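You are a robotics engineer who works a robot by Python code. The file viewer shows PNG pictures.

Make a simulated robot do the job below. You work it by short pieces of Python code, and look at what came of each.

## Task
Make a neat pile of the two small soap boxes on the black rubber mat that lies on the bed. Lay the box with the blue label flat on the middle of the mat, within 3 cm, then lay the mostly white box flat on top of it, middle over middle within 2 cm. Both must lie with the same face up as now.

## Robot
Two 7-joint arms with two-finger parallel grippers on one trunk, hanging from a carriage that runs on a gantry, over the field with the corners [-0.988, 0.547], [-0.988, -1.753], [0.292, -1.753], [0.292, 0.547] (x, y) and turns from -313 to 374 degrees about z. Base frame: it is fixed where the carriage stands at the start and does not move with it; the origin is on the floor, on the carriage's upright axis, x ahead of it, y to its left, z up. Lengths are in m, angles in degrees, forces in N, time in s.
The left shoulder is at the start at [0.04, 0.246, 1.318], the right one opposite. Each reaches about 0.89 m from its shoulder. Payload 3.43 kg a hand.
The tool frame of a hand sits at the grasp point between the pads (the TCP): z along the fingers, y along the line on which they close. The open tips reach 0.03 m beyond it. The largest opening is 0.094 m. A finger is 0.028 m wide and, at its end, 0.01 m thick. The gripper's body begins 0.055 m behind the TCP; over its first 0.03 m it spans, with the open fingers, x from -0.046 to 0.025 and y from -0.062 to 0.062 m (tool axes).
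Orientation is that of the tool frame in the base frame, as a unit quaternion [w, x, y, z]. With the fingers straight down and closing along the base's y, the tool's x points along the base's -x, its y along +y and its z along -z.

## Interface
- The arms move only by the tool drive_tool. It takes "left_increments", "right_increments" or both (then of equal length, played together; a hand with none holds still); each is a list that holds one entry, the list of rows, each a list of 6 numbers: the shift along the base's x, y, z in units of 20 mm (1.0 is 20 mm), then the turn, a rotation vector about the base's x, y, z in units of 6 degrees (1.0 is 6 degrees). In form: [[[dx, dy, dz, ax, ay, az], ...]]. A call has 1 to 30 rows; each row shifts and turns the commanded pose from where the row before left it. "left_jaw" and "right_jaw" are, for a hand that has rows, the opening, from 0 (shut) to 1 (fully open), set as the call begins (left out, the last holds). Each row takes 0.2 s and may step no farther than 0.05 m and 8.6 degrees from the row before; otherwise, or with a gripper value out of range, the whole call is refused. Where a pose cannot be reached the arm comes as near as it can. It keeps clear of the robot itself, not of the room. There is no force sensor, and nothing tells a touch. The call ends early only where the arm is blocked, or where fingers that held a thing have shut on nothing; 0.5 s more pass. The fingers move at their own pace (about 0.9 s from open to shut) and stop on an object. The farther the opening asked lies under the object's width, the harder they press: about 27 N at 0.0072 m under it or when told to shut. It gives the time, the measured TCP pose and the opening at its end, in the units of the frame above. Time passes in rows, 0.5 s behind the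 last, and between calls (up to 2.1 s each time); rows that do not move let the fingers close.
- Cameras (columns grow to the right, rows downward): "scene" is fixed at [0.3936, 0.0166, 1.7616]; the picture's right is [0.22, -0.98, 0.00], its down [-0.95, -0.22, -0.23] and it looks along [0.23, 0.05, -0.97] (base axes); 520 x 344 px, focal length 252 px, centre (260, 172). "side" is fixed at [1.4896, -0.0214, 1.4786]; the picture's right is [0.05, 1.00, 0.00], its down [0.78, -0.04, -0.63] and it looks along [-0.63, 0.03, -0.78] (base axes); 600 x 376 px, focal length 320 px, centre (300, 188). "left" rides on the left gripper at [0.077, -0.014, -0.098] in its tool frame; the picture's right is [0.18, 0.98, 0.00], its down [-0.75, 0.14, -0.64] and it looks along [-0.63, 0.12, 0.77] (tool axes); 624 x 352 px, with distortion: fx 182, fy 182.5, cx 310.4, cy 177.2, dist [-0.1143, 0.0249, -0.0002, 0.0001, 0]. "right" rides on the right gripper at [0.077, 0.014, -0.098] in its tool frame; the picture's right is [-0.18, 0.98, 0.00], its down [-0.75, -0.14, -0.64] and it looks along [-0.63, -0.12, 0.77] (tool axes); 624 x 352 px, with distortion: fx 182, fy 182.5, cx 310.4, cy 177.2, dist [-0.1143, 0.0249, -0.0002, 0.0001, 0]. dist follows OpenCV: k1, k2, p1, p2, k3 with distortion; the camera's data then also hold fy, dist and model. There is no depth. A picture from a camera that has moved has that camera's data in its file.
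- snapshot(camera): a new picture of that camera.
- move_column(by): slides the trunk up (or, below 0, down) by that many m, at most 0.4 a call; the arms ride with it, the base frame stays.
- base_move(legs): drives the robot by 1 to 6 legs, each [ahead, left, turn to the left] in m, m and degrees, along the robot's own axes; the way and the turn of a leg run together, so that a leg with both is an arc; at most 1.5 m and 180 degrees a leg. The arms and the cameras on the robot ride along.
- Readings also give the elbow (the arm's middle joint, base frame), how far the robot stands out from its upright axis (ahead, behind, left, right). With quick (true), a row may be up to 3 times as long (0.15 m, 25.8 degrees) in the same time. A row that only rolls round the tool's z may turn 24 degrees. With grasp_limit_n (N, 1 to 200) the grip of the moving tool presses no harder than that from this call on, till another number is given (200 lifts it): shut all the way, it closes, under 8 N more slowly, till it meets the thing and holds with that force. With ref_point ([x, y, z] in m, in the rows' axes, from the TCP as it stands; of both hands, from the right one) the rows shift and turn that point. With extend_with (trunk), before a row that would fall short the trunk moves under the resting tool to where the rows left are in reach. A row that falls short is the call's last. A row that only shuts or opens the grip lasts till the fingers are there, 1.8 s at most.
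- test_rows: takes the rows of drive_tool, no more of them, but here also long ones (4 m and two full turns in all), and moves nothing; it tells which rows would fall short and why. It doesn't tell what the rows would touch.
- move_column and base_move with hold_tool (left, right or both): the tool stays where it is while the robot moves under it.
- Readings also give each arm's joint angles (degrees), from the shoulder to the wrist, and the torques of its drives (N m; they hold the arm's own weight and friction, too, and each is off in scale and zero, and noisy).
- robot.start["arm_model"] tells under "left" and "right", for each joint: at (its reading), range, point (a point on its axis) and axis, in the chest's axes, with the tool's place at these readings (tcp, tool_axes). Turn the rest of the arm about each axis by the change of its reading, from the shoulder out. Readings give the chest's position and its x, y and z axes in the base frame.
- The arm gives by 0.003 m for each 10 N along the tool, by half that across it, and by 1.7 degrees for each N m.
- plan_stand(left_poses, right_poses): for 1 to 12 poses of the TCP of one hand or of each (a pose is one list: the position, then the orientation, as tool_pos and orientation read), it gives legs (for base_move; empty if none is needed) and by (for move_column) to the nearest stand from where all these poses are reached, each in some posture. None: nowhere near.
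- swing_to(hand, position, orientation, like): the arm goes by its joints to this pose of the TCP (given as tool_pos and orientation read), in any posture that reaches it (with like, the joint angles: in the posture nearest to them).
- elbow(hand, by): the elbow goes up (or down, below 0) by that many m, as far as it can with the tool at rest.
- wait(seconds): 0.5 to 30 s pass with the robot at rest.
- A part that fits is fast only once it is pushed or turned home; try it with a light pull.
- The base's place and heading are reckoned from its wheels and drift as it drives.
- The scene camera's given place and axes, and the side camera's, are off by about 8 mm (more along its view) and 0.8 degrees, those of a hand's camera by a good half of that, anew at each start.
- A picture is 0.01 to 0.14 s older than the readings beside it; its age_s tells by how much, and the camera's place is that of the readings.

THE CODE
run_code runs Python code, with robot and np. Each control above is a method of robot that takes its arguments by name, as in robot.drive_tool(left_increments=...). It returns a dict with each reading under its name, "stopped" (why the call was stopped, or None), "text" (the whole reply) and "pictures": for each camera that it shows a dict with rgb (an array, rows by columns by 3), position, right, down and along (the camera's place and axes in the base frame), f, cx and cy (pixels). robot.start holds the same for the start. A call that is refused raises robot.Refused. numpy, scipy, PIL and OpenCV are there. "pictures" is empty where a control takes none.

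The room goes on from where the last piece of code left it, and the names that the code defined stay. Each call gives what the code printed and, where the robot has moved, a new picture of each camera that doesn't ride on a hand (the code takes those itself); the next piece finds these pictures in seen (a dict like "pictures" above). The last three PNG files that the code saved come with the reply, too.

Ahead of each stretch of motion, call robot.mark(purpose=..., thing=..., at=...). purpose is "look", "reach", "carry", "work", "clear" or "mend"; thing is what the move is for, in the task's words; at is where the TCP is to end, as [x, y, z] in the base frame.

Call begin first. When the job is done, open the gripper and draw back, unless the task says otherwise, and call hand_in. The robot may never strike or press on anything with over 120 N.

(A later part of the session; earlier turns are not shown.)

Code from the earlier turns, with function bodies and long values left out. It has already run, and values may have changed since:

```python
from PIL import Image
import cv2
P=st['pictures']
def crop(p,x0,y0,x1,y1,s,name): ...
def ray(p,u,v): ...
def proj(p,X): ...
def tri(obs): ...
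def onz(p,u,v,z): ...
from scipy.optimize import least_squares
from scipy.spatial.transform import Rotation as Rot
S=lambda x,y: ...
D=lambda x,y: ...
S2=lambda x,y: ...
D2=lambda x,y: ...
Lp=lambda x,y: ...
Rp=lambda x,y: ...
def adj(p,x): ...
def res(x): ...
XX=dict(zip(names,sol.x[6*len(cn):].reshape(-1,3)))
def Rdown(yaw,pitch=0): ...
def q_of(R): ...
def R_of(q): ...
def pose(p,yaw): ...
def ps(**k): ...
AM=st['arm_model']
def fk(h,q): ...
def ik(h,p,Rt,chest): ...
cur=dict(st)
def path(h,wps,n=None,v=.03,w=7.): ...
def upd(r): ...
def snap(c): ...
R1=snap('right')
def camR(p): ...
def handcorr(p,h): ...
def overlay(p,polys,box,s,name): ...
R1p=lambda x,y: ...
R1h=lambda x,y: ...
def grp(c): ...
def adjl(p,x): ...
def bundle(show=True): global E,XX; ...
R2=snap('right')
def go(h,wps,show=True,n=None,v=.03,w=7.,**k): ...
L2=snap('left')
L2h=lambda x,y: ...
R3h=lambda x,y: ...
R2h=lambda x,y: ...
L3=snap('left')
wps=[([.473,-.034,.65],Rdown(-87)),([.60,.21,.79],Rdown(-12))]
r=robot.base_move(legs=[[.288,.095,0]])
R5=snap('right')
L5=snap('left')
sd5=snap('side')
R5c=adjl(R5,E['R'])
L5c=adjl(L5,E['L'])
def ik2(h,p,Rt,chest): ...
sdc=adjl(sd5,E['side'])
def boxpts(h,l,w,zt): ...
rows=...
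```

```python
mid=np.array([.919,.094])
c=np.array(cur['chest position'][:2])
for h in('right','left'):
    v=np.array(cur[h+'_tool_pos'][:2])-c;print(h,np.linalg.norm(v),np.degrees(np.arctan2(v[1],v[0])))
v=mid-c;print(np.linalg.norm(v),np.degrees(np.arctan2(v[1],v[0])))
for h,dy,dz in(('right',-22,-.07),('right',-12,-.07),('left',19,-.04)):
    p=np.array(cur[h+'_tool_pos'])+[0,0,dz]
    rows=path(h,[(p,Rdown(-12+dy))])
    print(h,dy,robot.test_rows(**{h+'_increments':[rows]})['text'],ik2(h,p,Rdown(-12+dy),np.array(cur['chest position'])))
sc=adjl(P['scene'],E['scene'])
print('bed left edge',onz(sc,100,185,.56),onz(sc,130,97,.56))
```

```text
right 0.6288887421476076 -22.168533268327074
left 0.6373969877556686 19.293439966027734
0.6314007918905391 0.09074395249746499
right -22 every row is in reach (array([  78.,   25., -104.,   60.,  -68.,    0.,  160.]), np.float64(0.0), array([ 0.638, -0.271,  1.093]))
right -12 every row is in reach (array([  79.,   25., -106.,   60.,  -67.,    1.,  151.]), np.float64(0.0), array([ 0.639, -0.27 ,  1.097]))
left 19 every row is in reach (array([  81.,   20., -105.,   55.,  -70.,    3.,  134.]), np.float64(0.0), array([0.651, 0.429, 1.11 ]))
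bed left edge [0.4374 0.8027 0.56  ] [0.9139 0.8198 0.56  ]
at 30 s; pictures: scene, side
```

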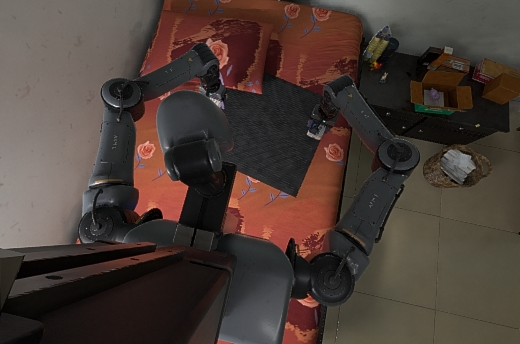

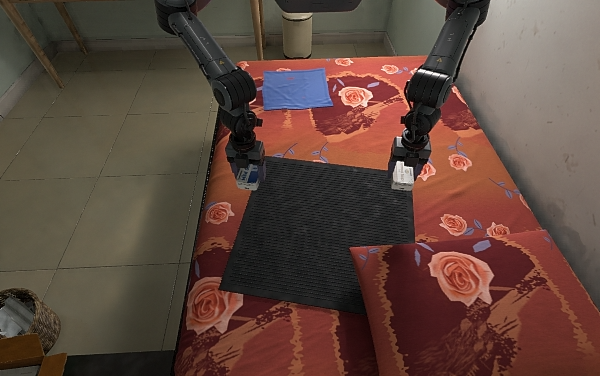

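```python
robot.mark(purpose='carry',thing='box with the blue label',at=[.919,.094,.602])
r=robot.base_move(legs=[[0,0,22.2]]);print(r['stopped'],r['robot x, y, heading'],r['right_tool_pos'])
assert r['stopped'] is None
R6=snap('right');L6=snap('left')
r=upd(robot.move_column(by=-.11))
R7=snap('right');L7=snap('left');sd7=snap('side');sc7=snap('scene')
Image.fromarray(np.vstack([R6['rgb'],R7['rgb']])).resize((1248,1408),Image.BICUBIC).save('a.png')
Image.fromarray(np.vstack([L6['rgb'],L7['rgb']])).resize((1248,1408),Image.BICUBIC).save('b.png')
overlay(adjl(sd7,E['side']),[boxpts('right',.091,.061,.006),boxpts('right',.091,.061,.038)[:2],[[*mid,.565]]],(280,165,370,245),12,'c.png')
```

```text
None [0.289, 0.0927, 22.0] [0.9181, 0.089, 0.7906]
time: 33.7
left_tool_pos: [0.7674, 0.5135, 0.6778]
left_orientation: [-0.001, -0.09, 0.996, 0.001]
left_width: 0.0611
left_joint angles: [86.6, 22.1, -107.3, 61.1, -72.2, 5.9, 118.7]
left_joint torques: [24.52, 0.67, 6.84, -2.95, 0.02, 0.31, -0.38]
left_elbow: [0.4984, 0.552, 1.0286]
right_tool_pos: [0.918, 0.0903, 0.6794]
right_orientation: [0.002, -0.089, 0.996, 0.005]
right_width: 0.0651
right_joint angles: [86.8, 29.5, -106.1, 69.1, -72.0, 3.7, 142.6]
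right_joint torques: [26.28, -0.3, 4.95, -0.96, 0.11, 0.12, 0.08]
right_elbow: [0.7591, -0.13, 1.0306]
trunk travel left (down, up): [-0.211, 0.57]
robot x, y, heading: [0.289, 0.0928, 22.0]
stands out: [0.655, 0.094, 0.426, 0.466]
chest position: [0.2894, 0.0938, 1.0575]
chest axes: [[0.9265, 0.3762, 0.0001], [-0.3762, 0.9265, 0.0], [-0.0001, -0.0001, 1.0]]
at 34 s; pictures: scene, side, a.png, b.png, c.png
```

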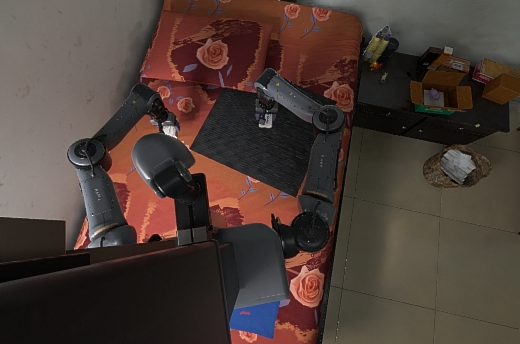

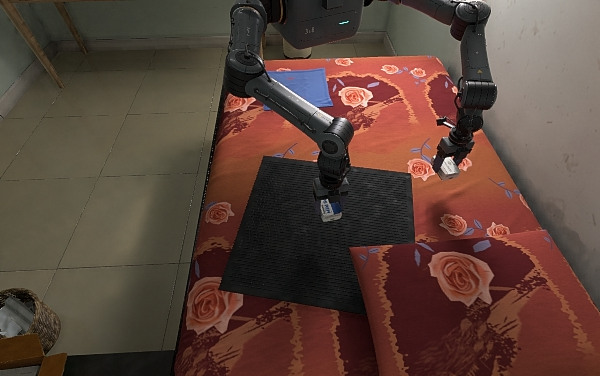

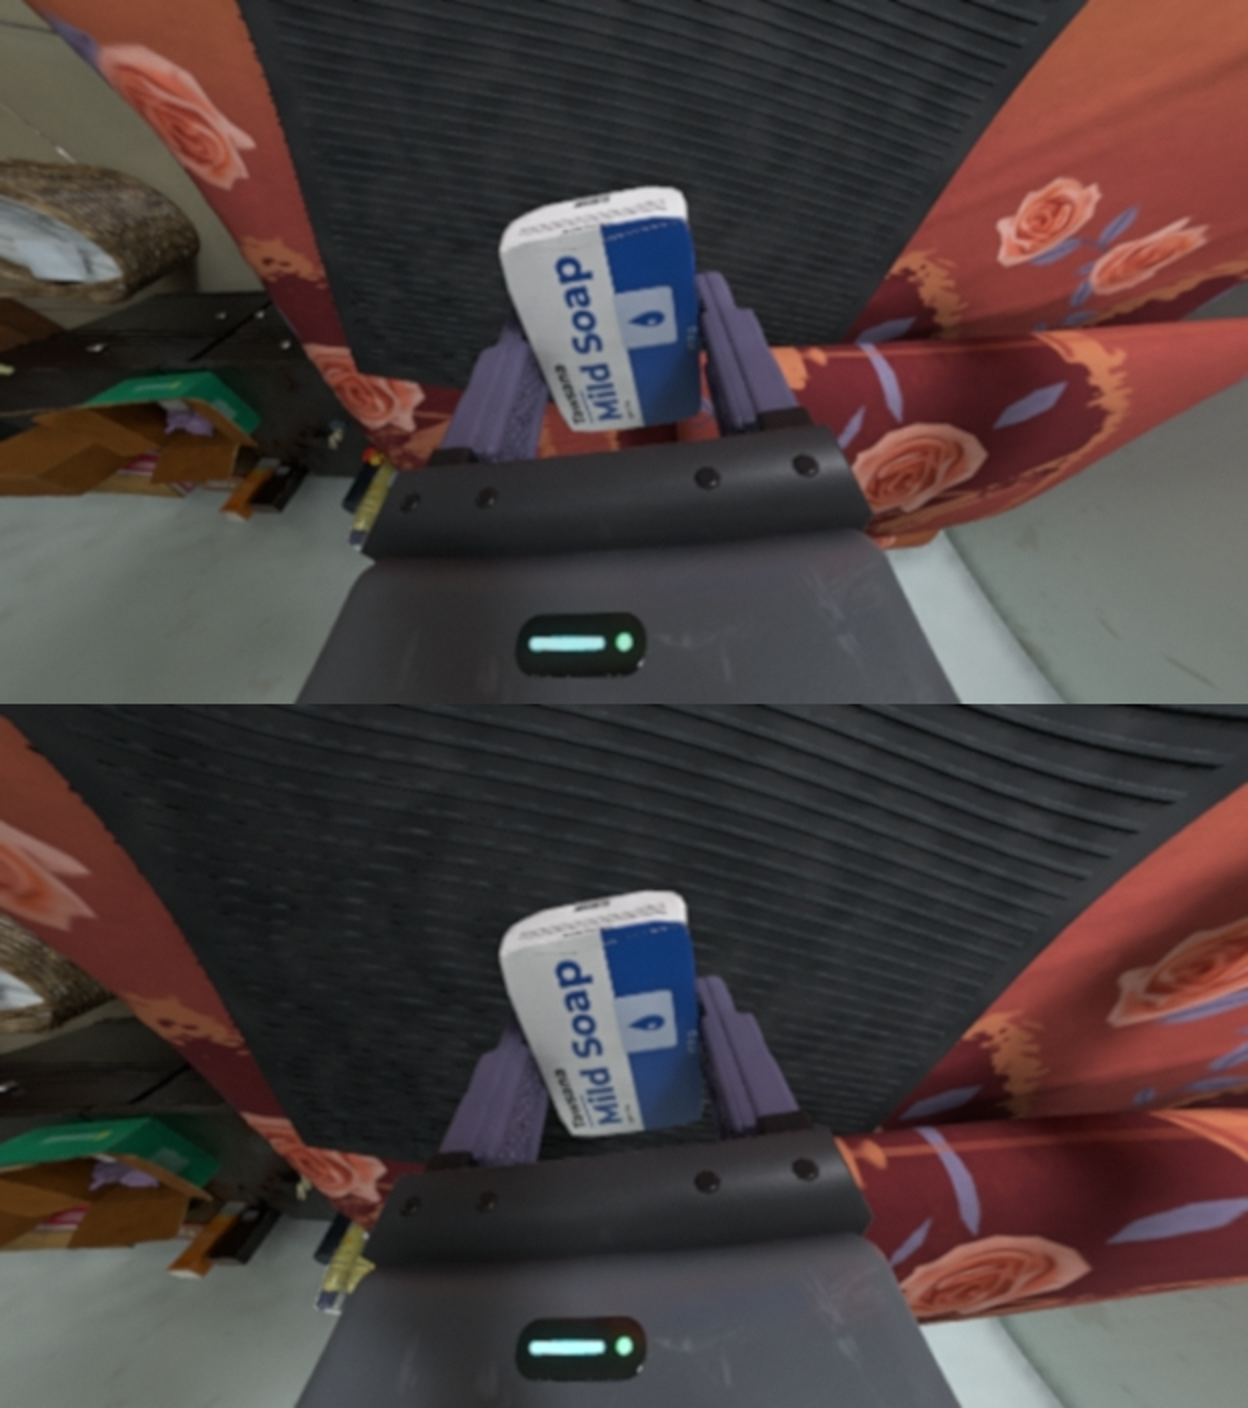

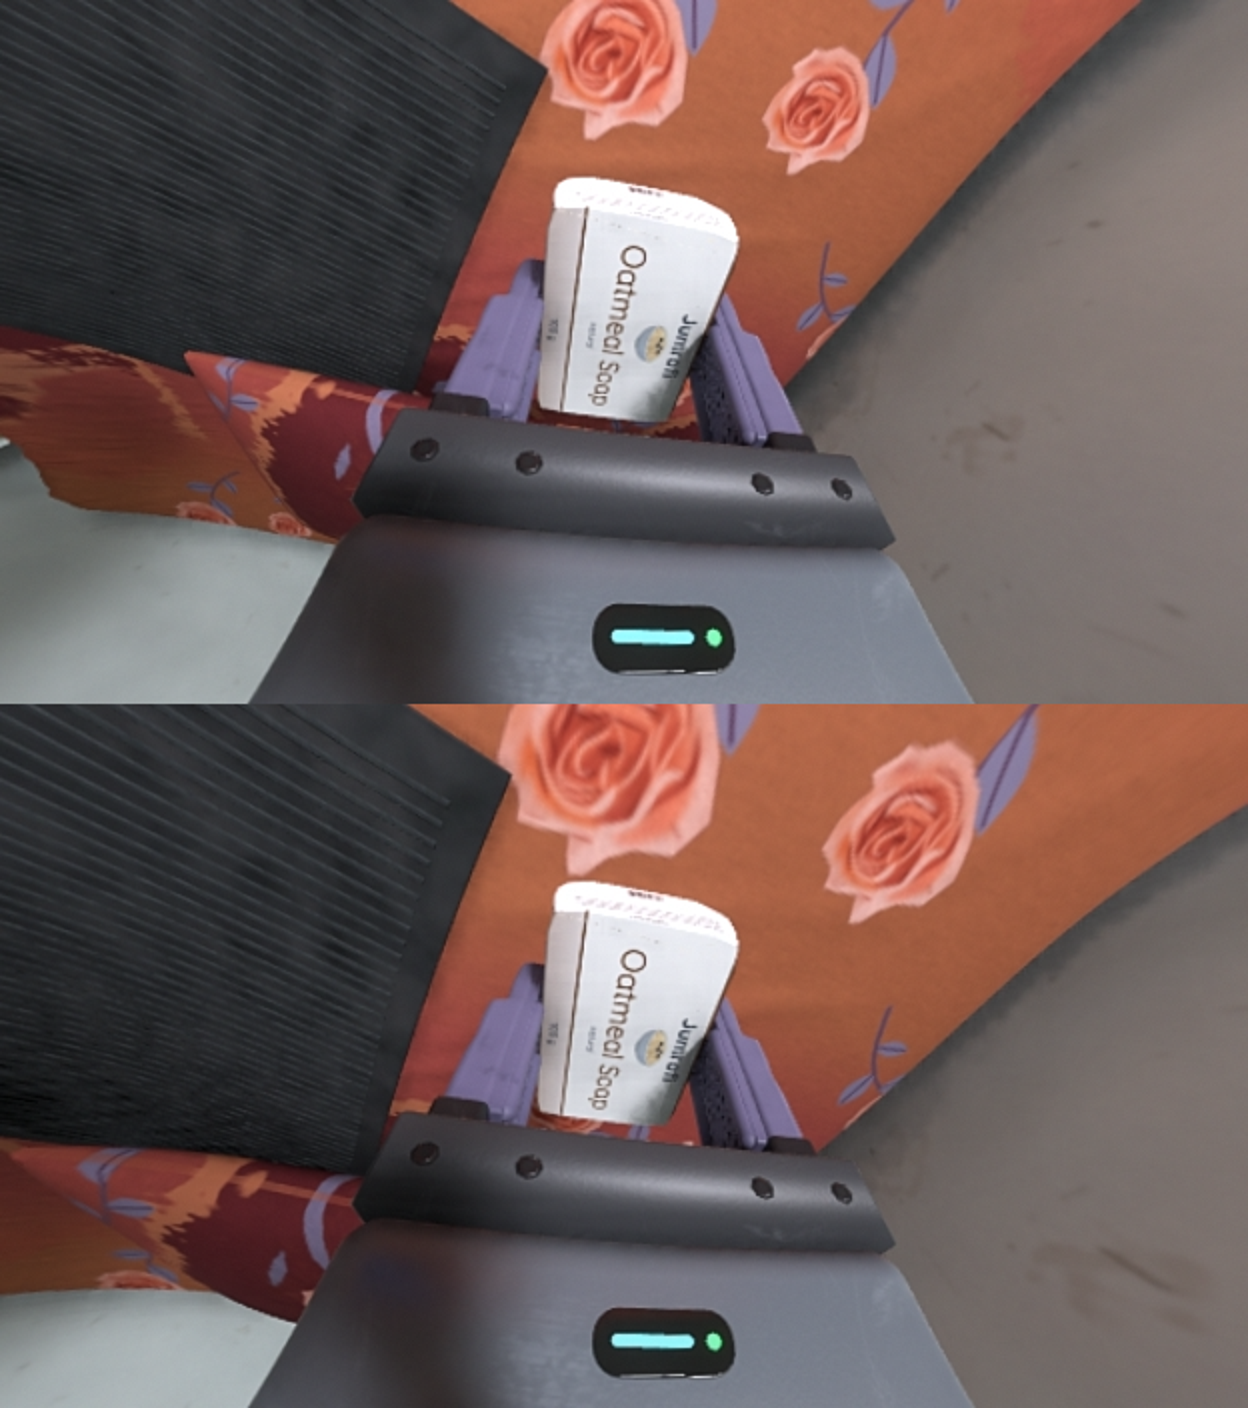

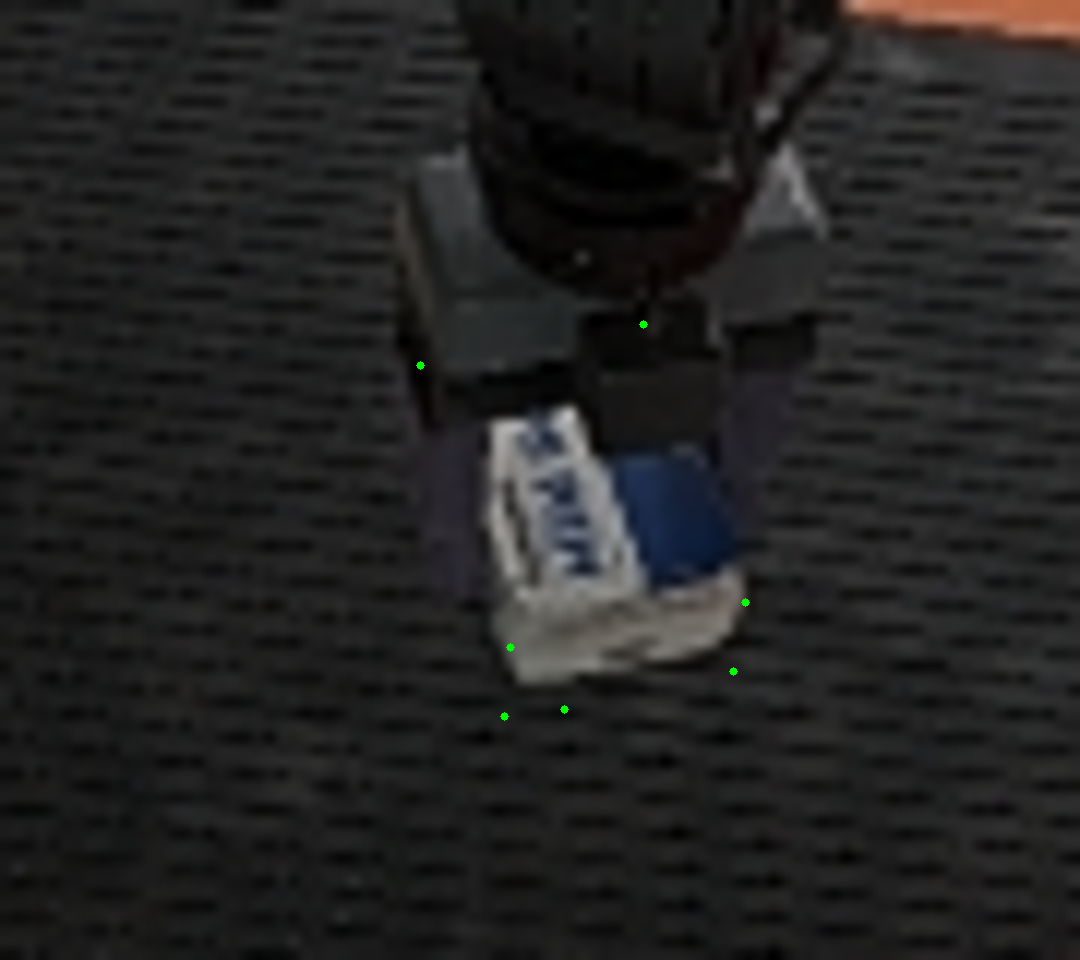

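```python
cR=lambda p:adjl(p,E['R']);cL=lambda p:adjl(p,E['L'])
hp=lambda x,y:(x/2-.5,(y%704)/2-.5)
Bn=tri([(cL(L6),*hp(548,68)),(cL(L7),*hp(512,775))]);Cn=tri([(cR(R6),*hp(357,373)),(cR(R7),*hp(306,1146))]);print(Bn,Cn)
for z in(.56,.565,.57):
    b=onz(cL(L7),*hp(512,775),z);c_=onz(cR(R6),*hp(357,373),z);print(b,c_,(b+c_)/2)
def projN(p,X):
    d=X-p['position'];z=d@p['along'];x=d@p['right']/z;y=d@p['down']/z
    if 'dist' in p:
        k1,k2,p1,p2,k3=p['dist'];r2=x*x+y*y;f=1+k1*r2+k2*r2*r2
        x,y=x*f+2*p1*x*y+p2*(r2+2*x*x),y*f+p1*(r2+2*y*y)+2*p2*x*y
        return p['cx']+p['f']*x,p['cy']+p['fy']*y
    return p['cx']+p['f']*x-.5,p['cy']+p['f']*y-.5
def ortho(p,xr,yr,z,res=.001,img=None):
    xs=np.arange(xr[1],xr[0],-res);ys=np.arange(yr[1],yr[0],-res)
    X=np.stack([*np.meshgrid(xs,ys,indexing='ij'),np.full((len(xs),len(ys)),z)],-1)
    u,v=projN(p,X)
    return cv2.remap(p['rgb'] if img is None else img,u.astype('f4'),v.astype('f4'),cv2.INTER_CUBIC),u,v
def sweep(a,b,xr,yr,zs,vmax=88):
    out=[]
    for z in zs:
        I=[];M=True
        for p in(a,b):
            g,u,v=ortho(p,xr,yr,z,img=p['rgb'].astype('f4').mean(2));g=cv2.GaussianBlur(g,(0,0),1)-cv2.GaussianBlur(g,(0,0),6);I.append(g)
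            M=M&(cv2.erode(((u>1)&(u<622)&(v>1)&(v<vmax)).astype('u1'),np.ones((15,15)))>0)
        out.append(np.corrcoef(I[0][M],I[1][M])[0,1] if M.sum()>100 else 0)
    k=int(np.argmax(out));return round(zs[k],4),round(out[k],2),int(M.sum())
zs=np.arange(.545,.585,.0005)
print('mat R mid',sweep(cR(R6),cR(R7),(.80,.90),(.0,.18),zs))
print('mat R left',sweep(cR(R6),cR(R7),(.78,.95),(.18,.32),zs,vmax=130))
print('mat R right',sweep(cR(R6),cR(R7),(.80,.98),(-.15,-.02),zs,vmax=150))
print('mat L',sweep(cL(L6),cL(L7),(.72,.85),(.25,.39),zs,vmax=150))
print('bed L',sweep(cL(L6),cL(L7),(.62,.76),(.55,.68),zs,vmax=130))
print('bed at blue',sweep(cR(R1),cR(R2),(.32,.42),(-.29,-.22),zs,vmax=160),sweep(cR(R1),cR(R2),(.32,.42),(-.10,.02),zs,vmax=160))
print('bed at white',sweep(cL(L2),cL(L3),(.33,.42),(-.05,.05),zs,vmax=160),sweep(cL(L2),cL(L3),(.515,.585),(-.05,.08),zs,vmax=160))
print('mat near white',sweep(cL(L2),cL(L3),(.63,.72),(-.08,.08),zs,vmax=200))
```

```text
(array([0.712 , 0.4294, 0.5329]), [array([0. , 0.5]), array([-0.1, -0.6])]) (array([ 1.1387, -0.2544,  0.5536]), [array([0.5, 0.3]), array([-0.7, -0.3])])
[0.7103 0.4357 0.56  ] [ 1.1318 -0.2488  0.56  ] [0.921  0.0934 0.56  ]
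[0.7099 0.4368 0.565 ] [ 1.1273 -0.2437  0.565 ] [0.9186 0.0966 0.565 ]
[0.7094 0.438  0.57  ] [ 1.1227 -0.2385  0.57  ] [0.9161 0.0997 0.57  ]
mat R mid (np.float64(0.562), np.float64(0.78), 9913)
mat R left (np.float64(0.5575), np.float64(0.9), 14121)
mat R right (np.float64(0.569), np.float64(0.51), 16000)
mat L (np.float64(0.56), np.float64(0.93), 15370)
bed L (np.float64(0.566), np.float64(0.74), 13176)
bed at blue (np.float64(0.56), np.float64(0.93), 5259) (np.float64(0.5585), np.float64(0.86), 8008)
bed at white (np.float64(0.5595), np.float64(0.93), 6946) (np.float64(0.5605), np.float64(0.89), 5430)
mat near white (np.float64(0.5645), np.float64(0.75), 5923)
at 34 s; pictures: none, as the robot has not moved
```

```python
pb=[.924,.094,.601]
robot.mark(purpose='carry',thing='box with the blue label',at=pb)
go('right',[([.924,.094,.618],Rdown(-11.5)),(pb,Rdown(-11.5))],n=8,v=.015)
R8=snap('right');sd8=snap('side');sc8=snap('scene')
Image.fromarray(R8['rgb']).resize((1248,704),Image.BICUBIC).save('a.png')
M3=(XX['B']+XX['C'])/2
overlay(adjl(sd8,E['side']),[boxpts('right',.091,.061,.006),boxpts('right',.091,.061,.038)[:2],[[*M3[:2],.595]]],(280,175,370,255),12,'b.png')
overlay(adjl(sc8,E['scene']),[boxpts('right',.091,.061,.006),[[*M3[:2],.595]]],(230,85,300,150),14,'c.png')
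```

```text
8 rows None {'right_tool_pos': [0.9243, 0.0937, 0.6019], 'right_orientation': [-0.001, 0.1, 0.995, -0.001], 'right_width': 0.0651, 'right_joint angles': [77.0, 23.6, -103.8, 55.4, -67.7, 0.7, 156.9], 'right_joint torques': [26.66, 0.27, 4.8, -1.02, -0.16, 0.06, 0.07], 'right_elbow': [0.7498, -0.1019, 0.9805]} [0.289, 0.0935, 1.0576]
at 36 s; pictures: scene, side, a.png, b.png, c.png
```

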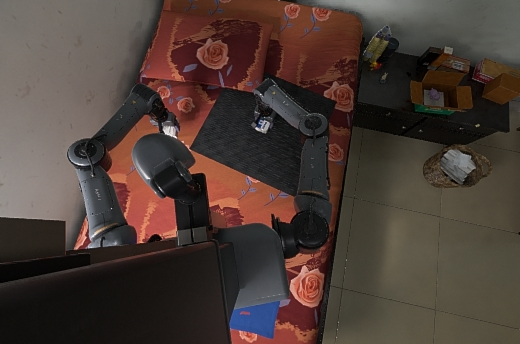

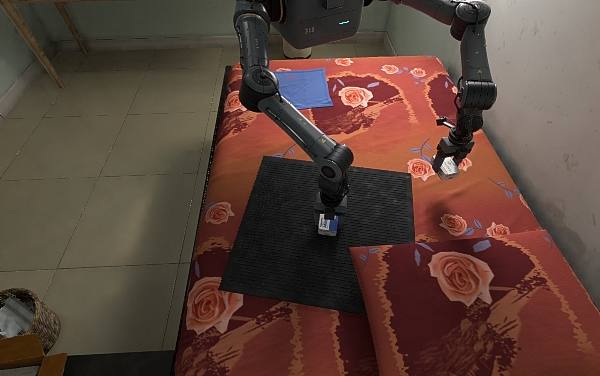

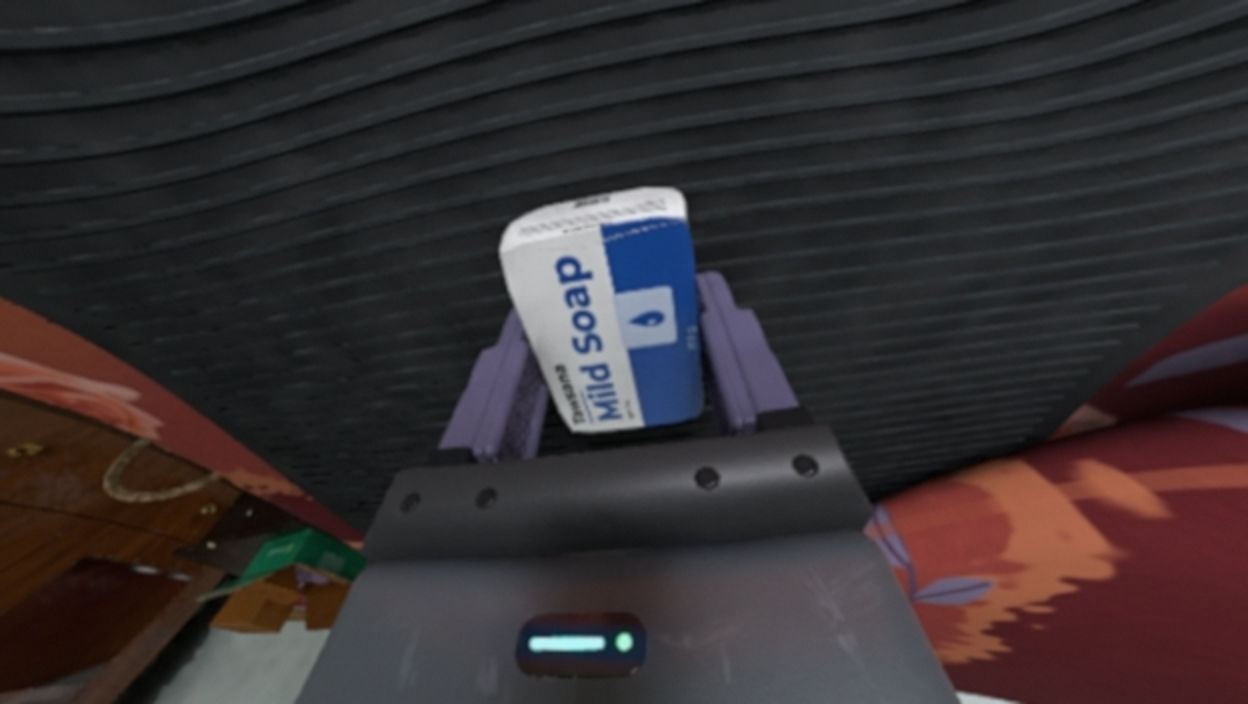

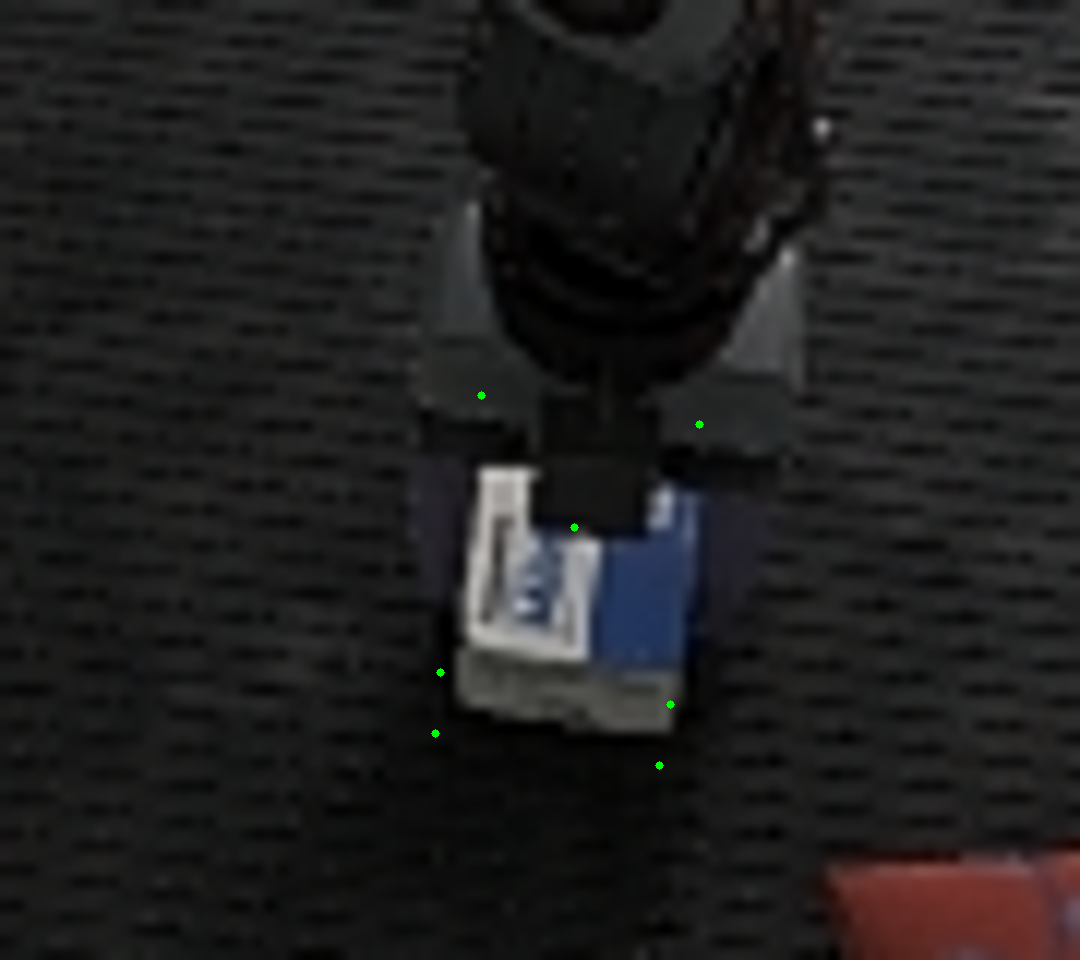

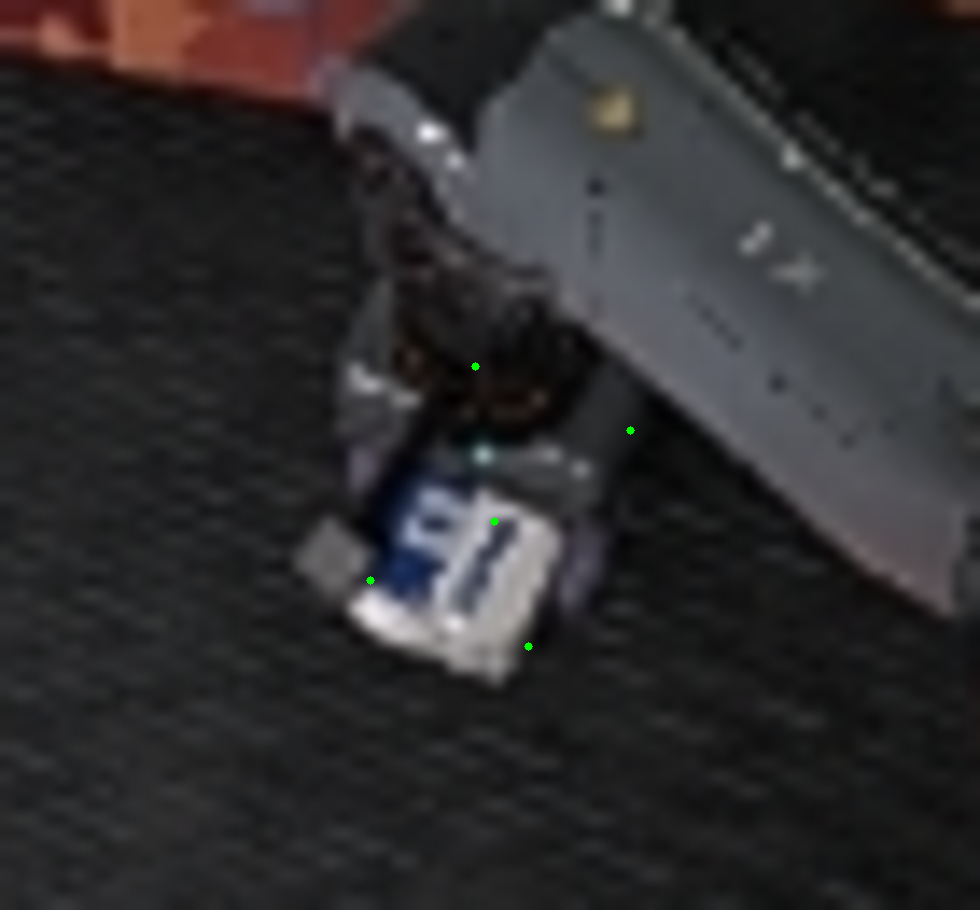

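```python
print(sweep(cR(R7),cR(R8),(.82,.875),(.0,.2),zs,vmax=90),sweep(cR(R7),cR(R8),(.83,.95),(.17,.28),zs,vmax=150),sweep(cR(R7),cR(R8),(.82,.93),(-.1,.02),zs,vmax=150))
def shift(a,b,box):
    x0,y0,x1,y1=box;f=lambda p:p['rgb'][y0:y1,x0:x1].astype('f4').mean(2)
    return cv2.phaseCorrelate(f(a),f(b),cv2.createHanningWindow((x1-x0,y1-y0),cv2.CV_32F))
for bx in((265,110,335,165),(275,160,345,212),(190,230,260,270)):print(shift(R7,R8,bx))
```

```text
(np.float64(0.563), np.float64(0.94), 3627) (np.float64(0.561), np.float64(0.93), 7154) (np.float64(0.556), np.float64(0.78), 2656)
((-0.03725501379373952, -0.004563623312755283), 0.9317112136770178)
((0.05148058973531988, -0.0701794716833426), 0.8866494957802227)
((-0.6007665894010756, 0.2564858181467464), 0.7084468589888678)
at 36 s; pictures: none, as the robot has not moved
```

```python
robot.mark(purpose='clear',thing='box with the blue label',at=[.918,.09,.68])
r=robot.drive_tool(right_increments=[[[0,0,-.06,0,0,0],[0]*6,[0]*6]],right_jaw=1);cur.update({a:b for a,b in r.items() if a!='pictures'})
print(r['stopped'],r['right_width'],r['right_tool_pos'])
R9=snap('right')
assert r['right_width']>.08
go('right',[([.924,.094,.64],Rdown(-11.5)),([.918,.09,.68],Rdown(-11.5))],v=.025)
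R10=snap('right');sd10=snap('side');sc10=snap('scene')
Image.fromarray(np.vstack([R9['rgb'],R10['rgb']])).resize((1248,1408),Image.BICUBIC).save('a.png')
overlay(adjl(sd10,E['side']),[[[*M3[:2],.595]]],(280,175,370,255),12,'b.png')
overlay(adjl(sc10,E['scene']),[[[*M3[:2],.595]]],(230,85,300,150),14,'c.png')
```

```text
None 0.0941 [0.9243, 0.0944, 0.6007]
6 rows None {'right_tool_pos': [0.9177, 0.0901, 0.6807], 'right_orientation': [-0.001, 0.1, 0.995, -0.001], 'right_width': 0.0941, 'right_joint angles': [84.2, 29.5, -101.1, 67.7, -75.1, 0.6, 162.3], 'right_joint torques': [25.77, 0.46, 5.43, -0.2, -0.15, 0.07, 0.1], 'right_elbow': [0.7561, -0.1328, 1.0188]} [0.2891, 0.0937, 1.058]
at 38 s; pictures: scene, side, a.png, b.png, c.png
```

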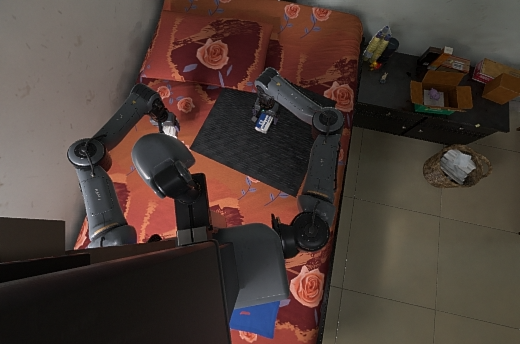

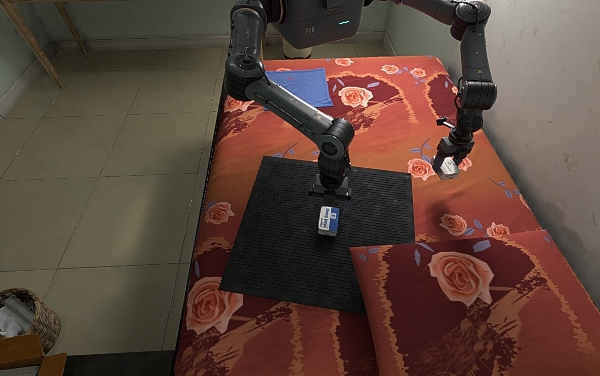

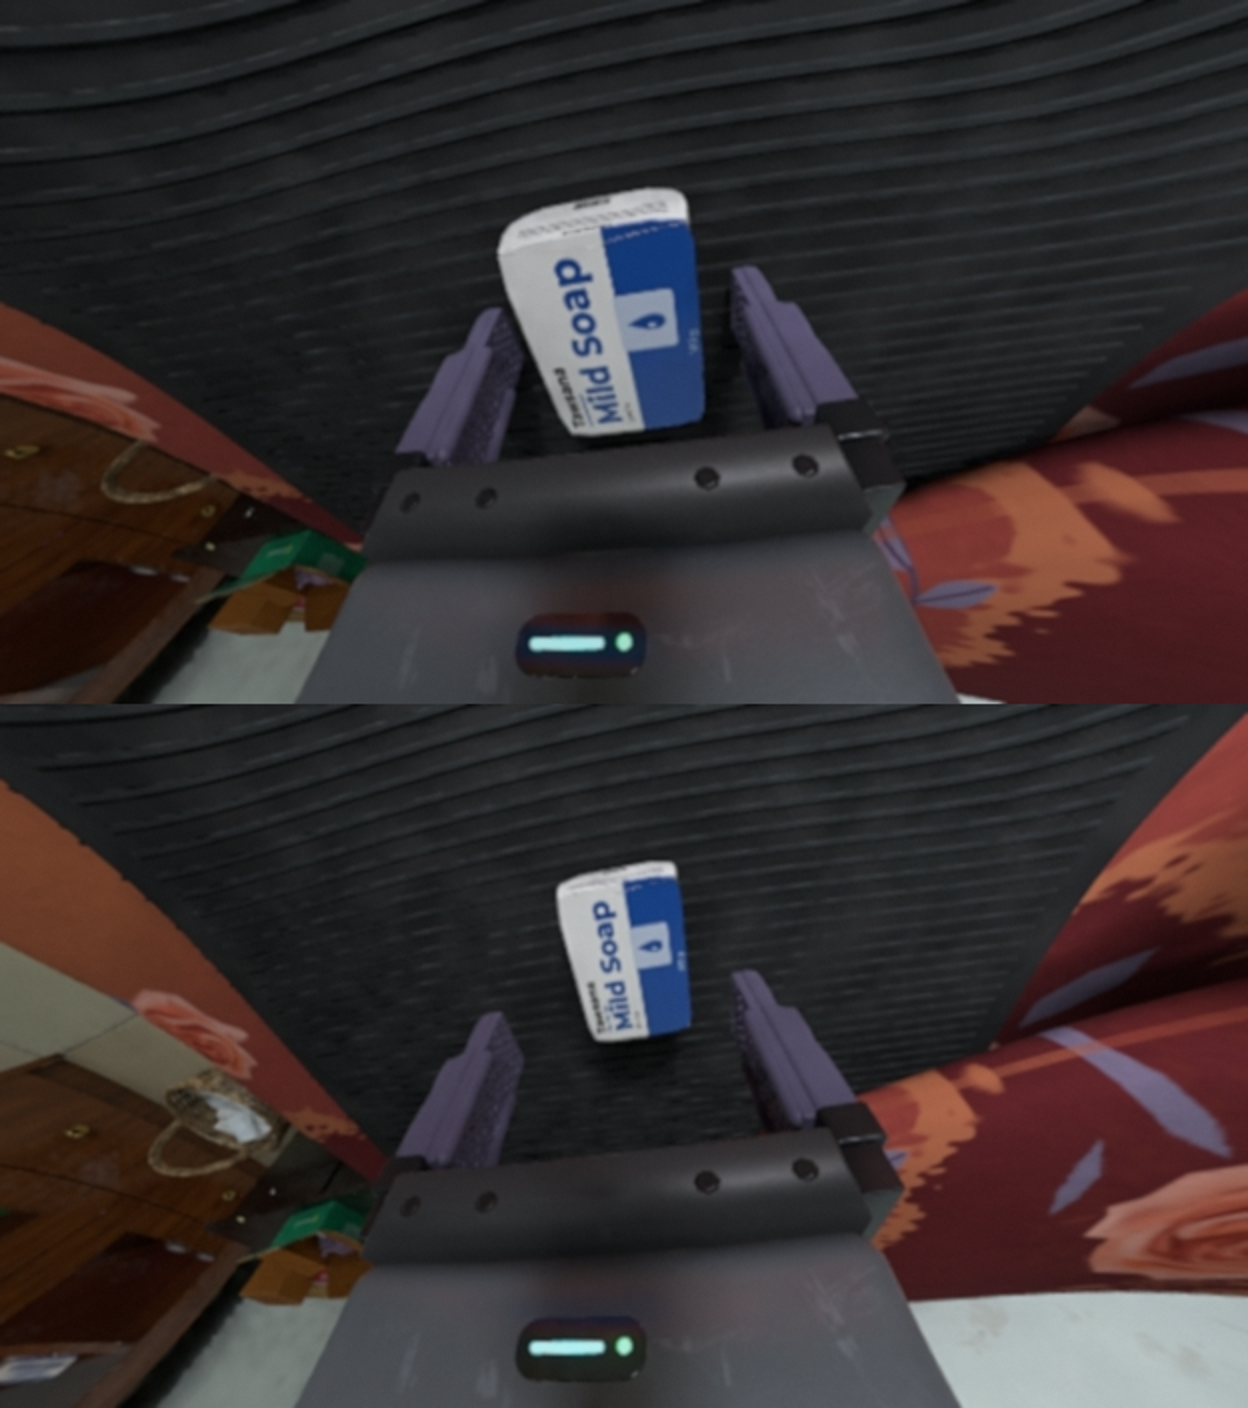

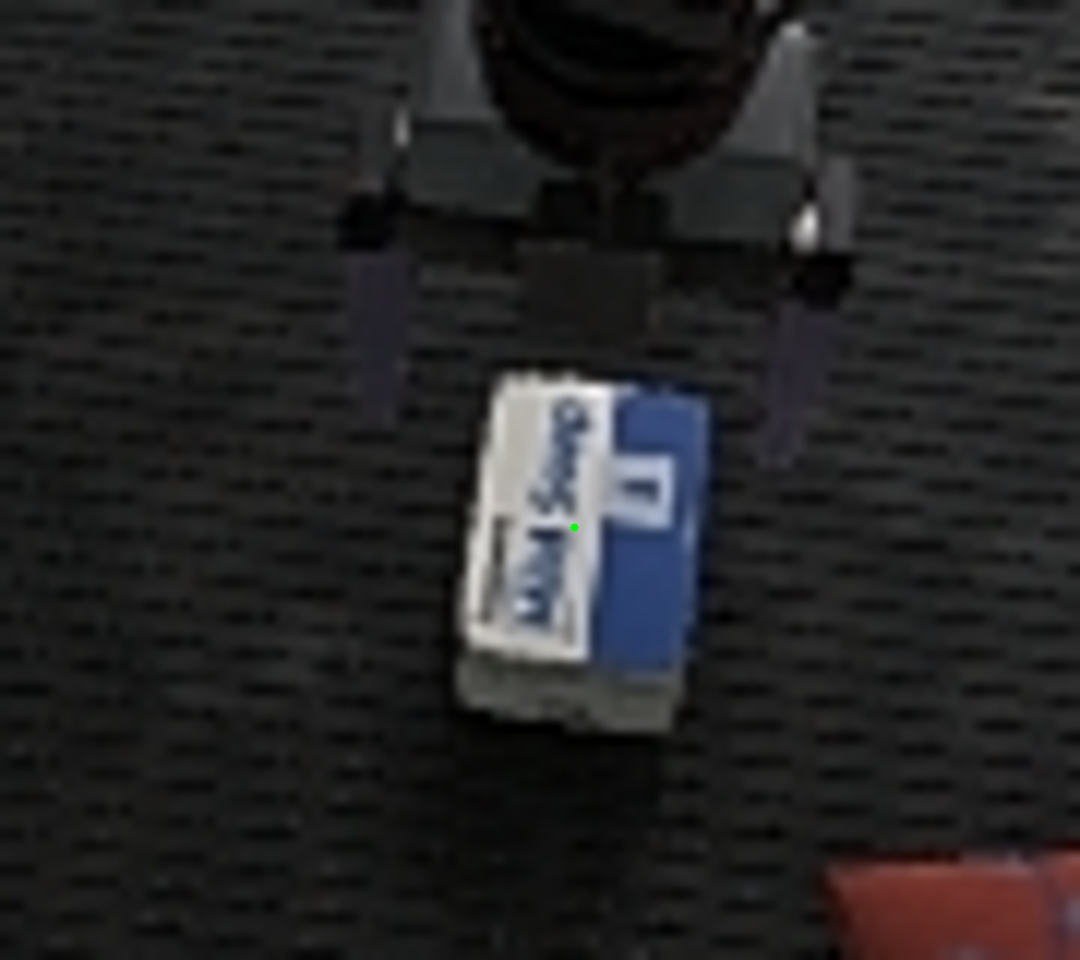

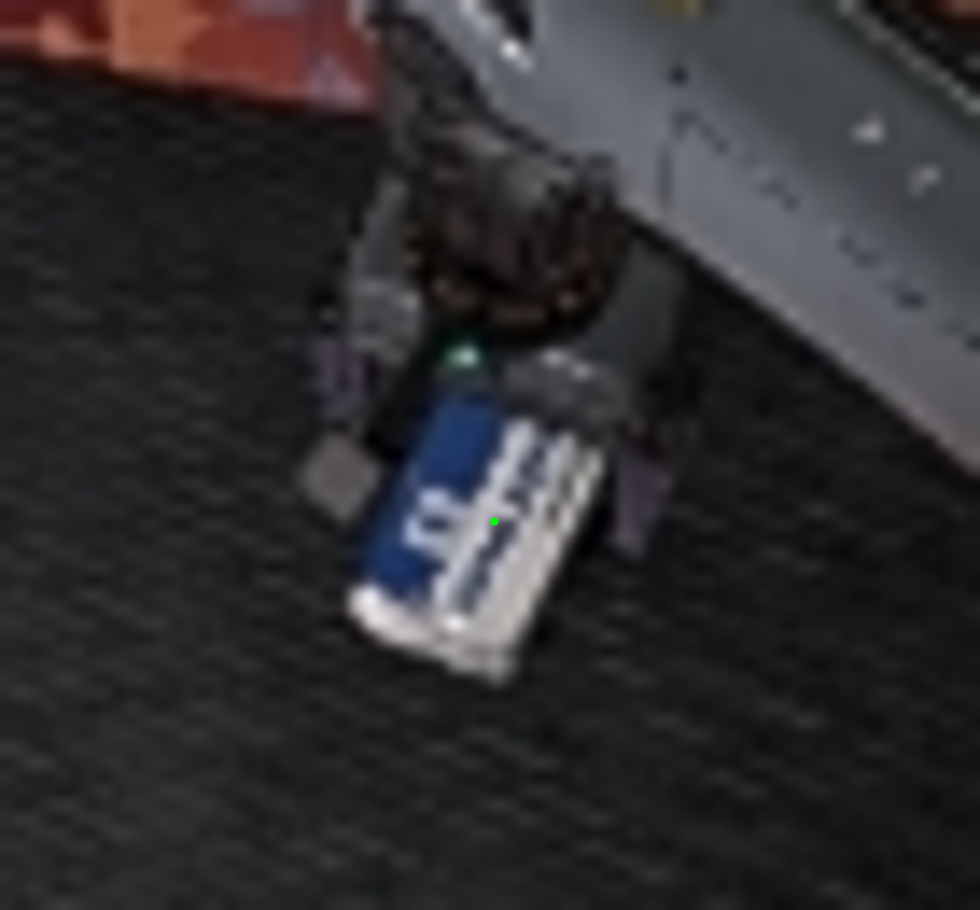

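```python
robot.mark(purpose='carry',thing='mostly white box',at=[.924,.094,.635])
r=upd(robot.base_move(legs=[[0,0,-41.3]]))
L11=snap('left');sd11=snap('side');sc11=snap('scene');R11=snap('right')
Image.fromarray(np.vstack([L11['rgb'],R11['rgb']])).resize((1248,1408),Image.BICUBIC).save('a.png')
overlay(adjl(sd11,E['side']),[boxpts('left',.087,.058,.007),boxpts('left',.087,.058,.039)[:2]],(280,175,370,255),12,'b.png')
crop(L11,250,55,390,225,7,'c.png')
```

```text
time: 40.5
left_tool_pos: [0.9236, 0.1017, 0.6774]
left_orientation: [0.002, 0.261, 0.965, 0.003]
left_width: 0.061
left_joint angles: [86.6, 22.1, -107.3, 61.2, -72.1, 5.8, 118.7]
left_joint torques: [25.17, 0.97, 7.7, -2.43, 0.04, 0.42, -0.33]
left_elbow: [0.7422, 0.3081, 1.0266]
right_tool_pos: [0.7635, -0.3182, 0.6804]
right_orientation: [-0.001, 0.439, 0.899, 0.001]
right_width: 0.0941
right_joint angles: [84.2, 29.5, -101.1, 67.9, -75.2, 0.6, 162.4]
right_joint torques: [26.38, 0.23, 4.75, -0.53, -0.26, -0.14, 0.19]
right_elbow: [0.4944, -0.3806, 1.02]
trunk travel left (down, up): [-0.211, 0.57]
robot x, y, heading: [0.2896, 0.0953, -18.7]
stands out: [0.655, 0.094, 0.427, 0.463]
chest position: [0.2889, 0.0939, 1.0584]
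chest axes: [[0.9484, -0.3172, 0.0], [0.3172, 0.9484, 0.0006], [-0.0001, -0.0005, 1.0]]
at 40 s; pictures: scene, side, a.png, b.png, c.png
```

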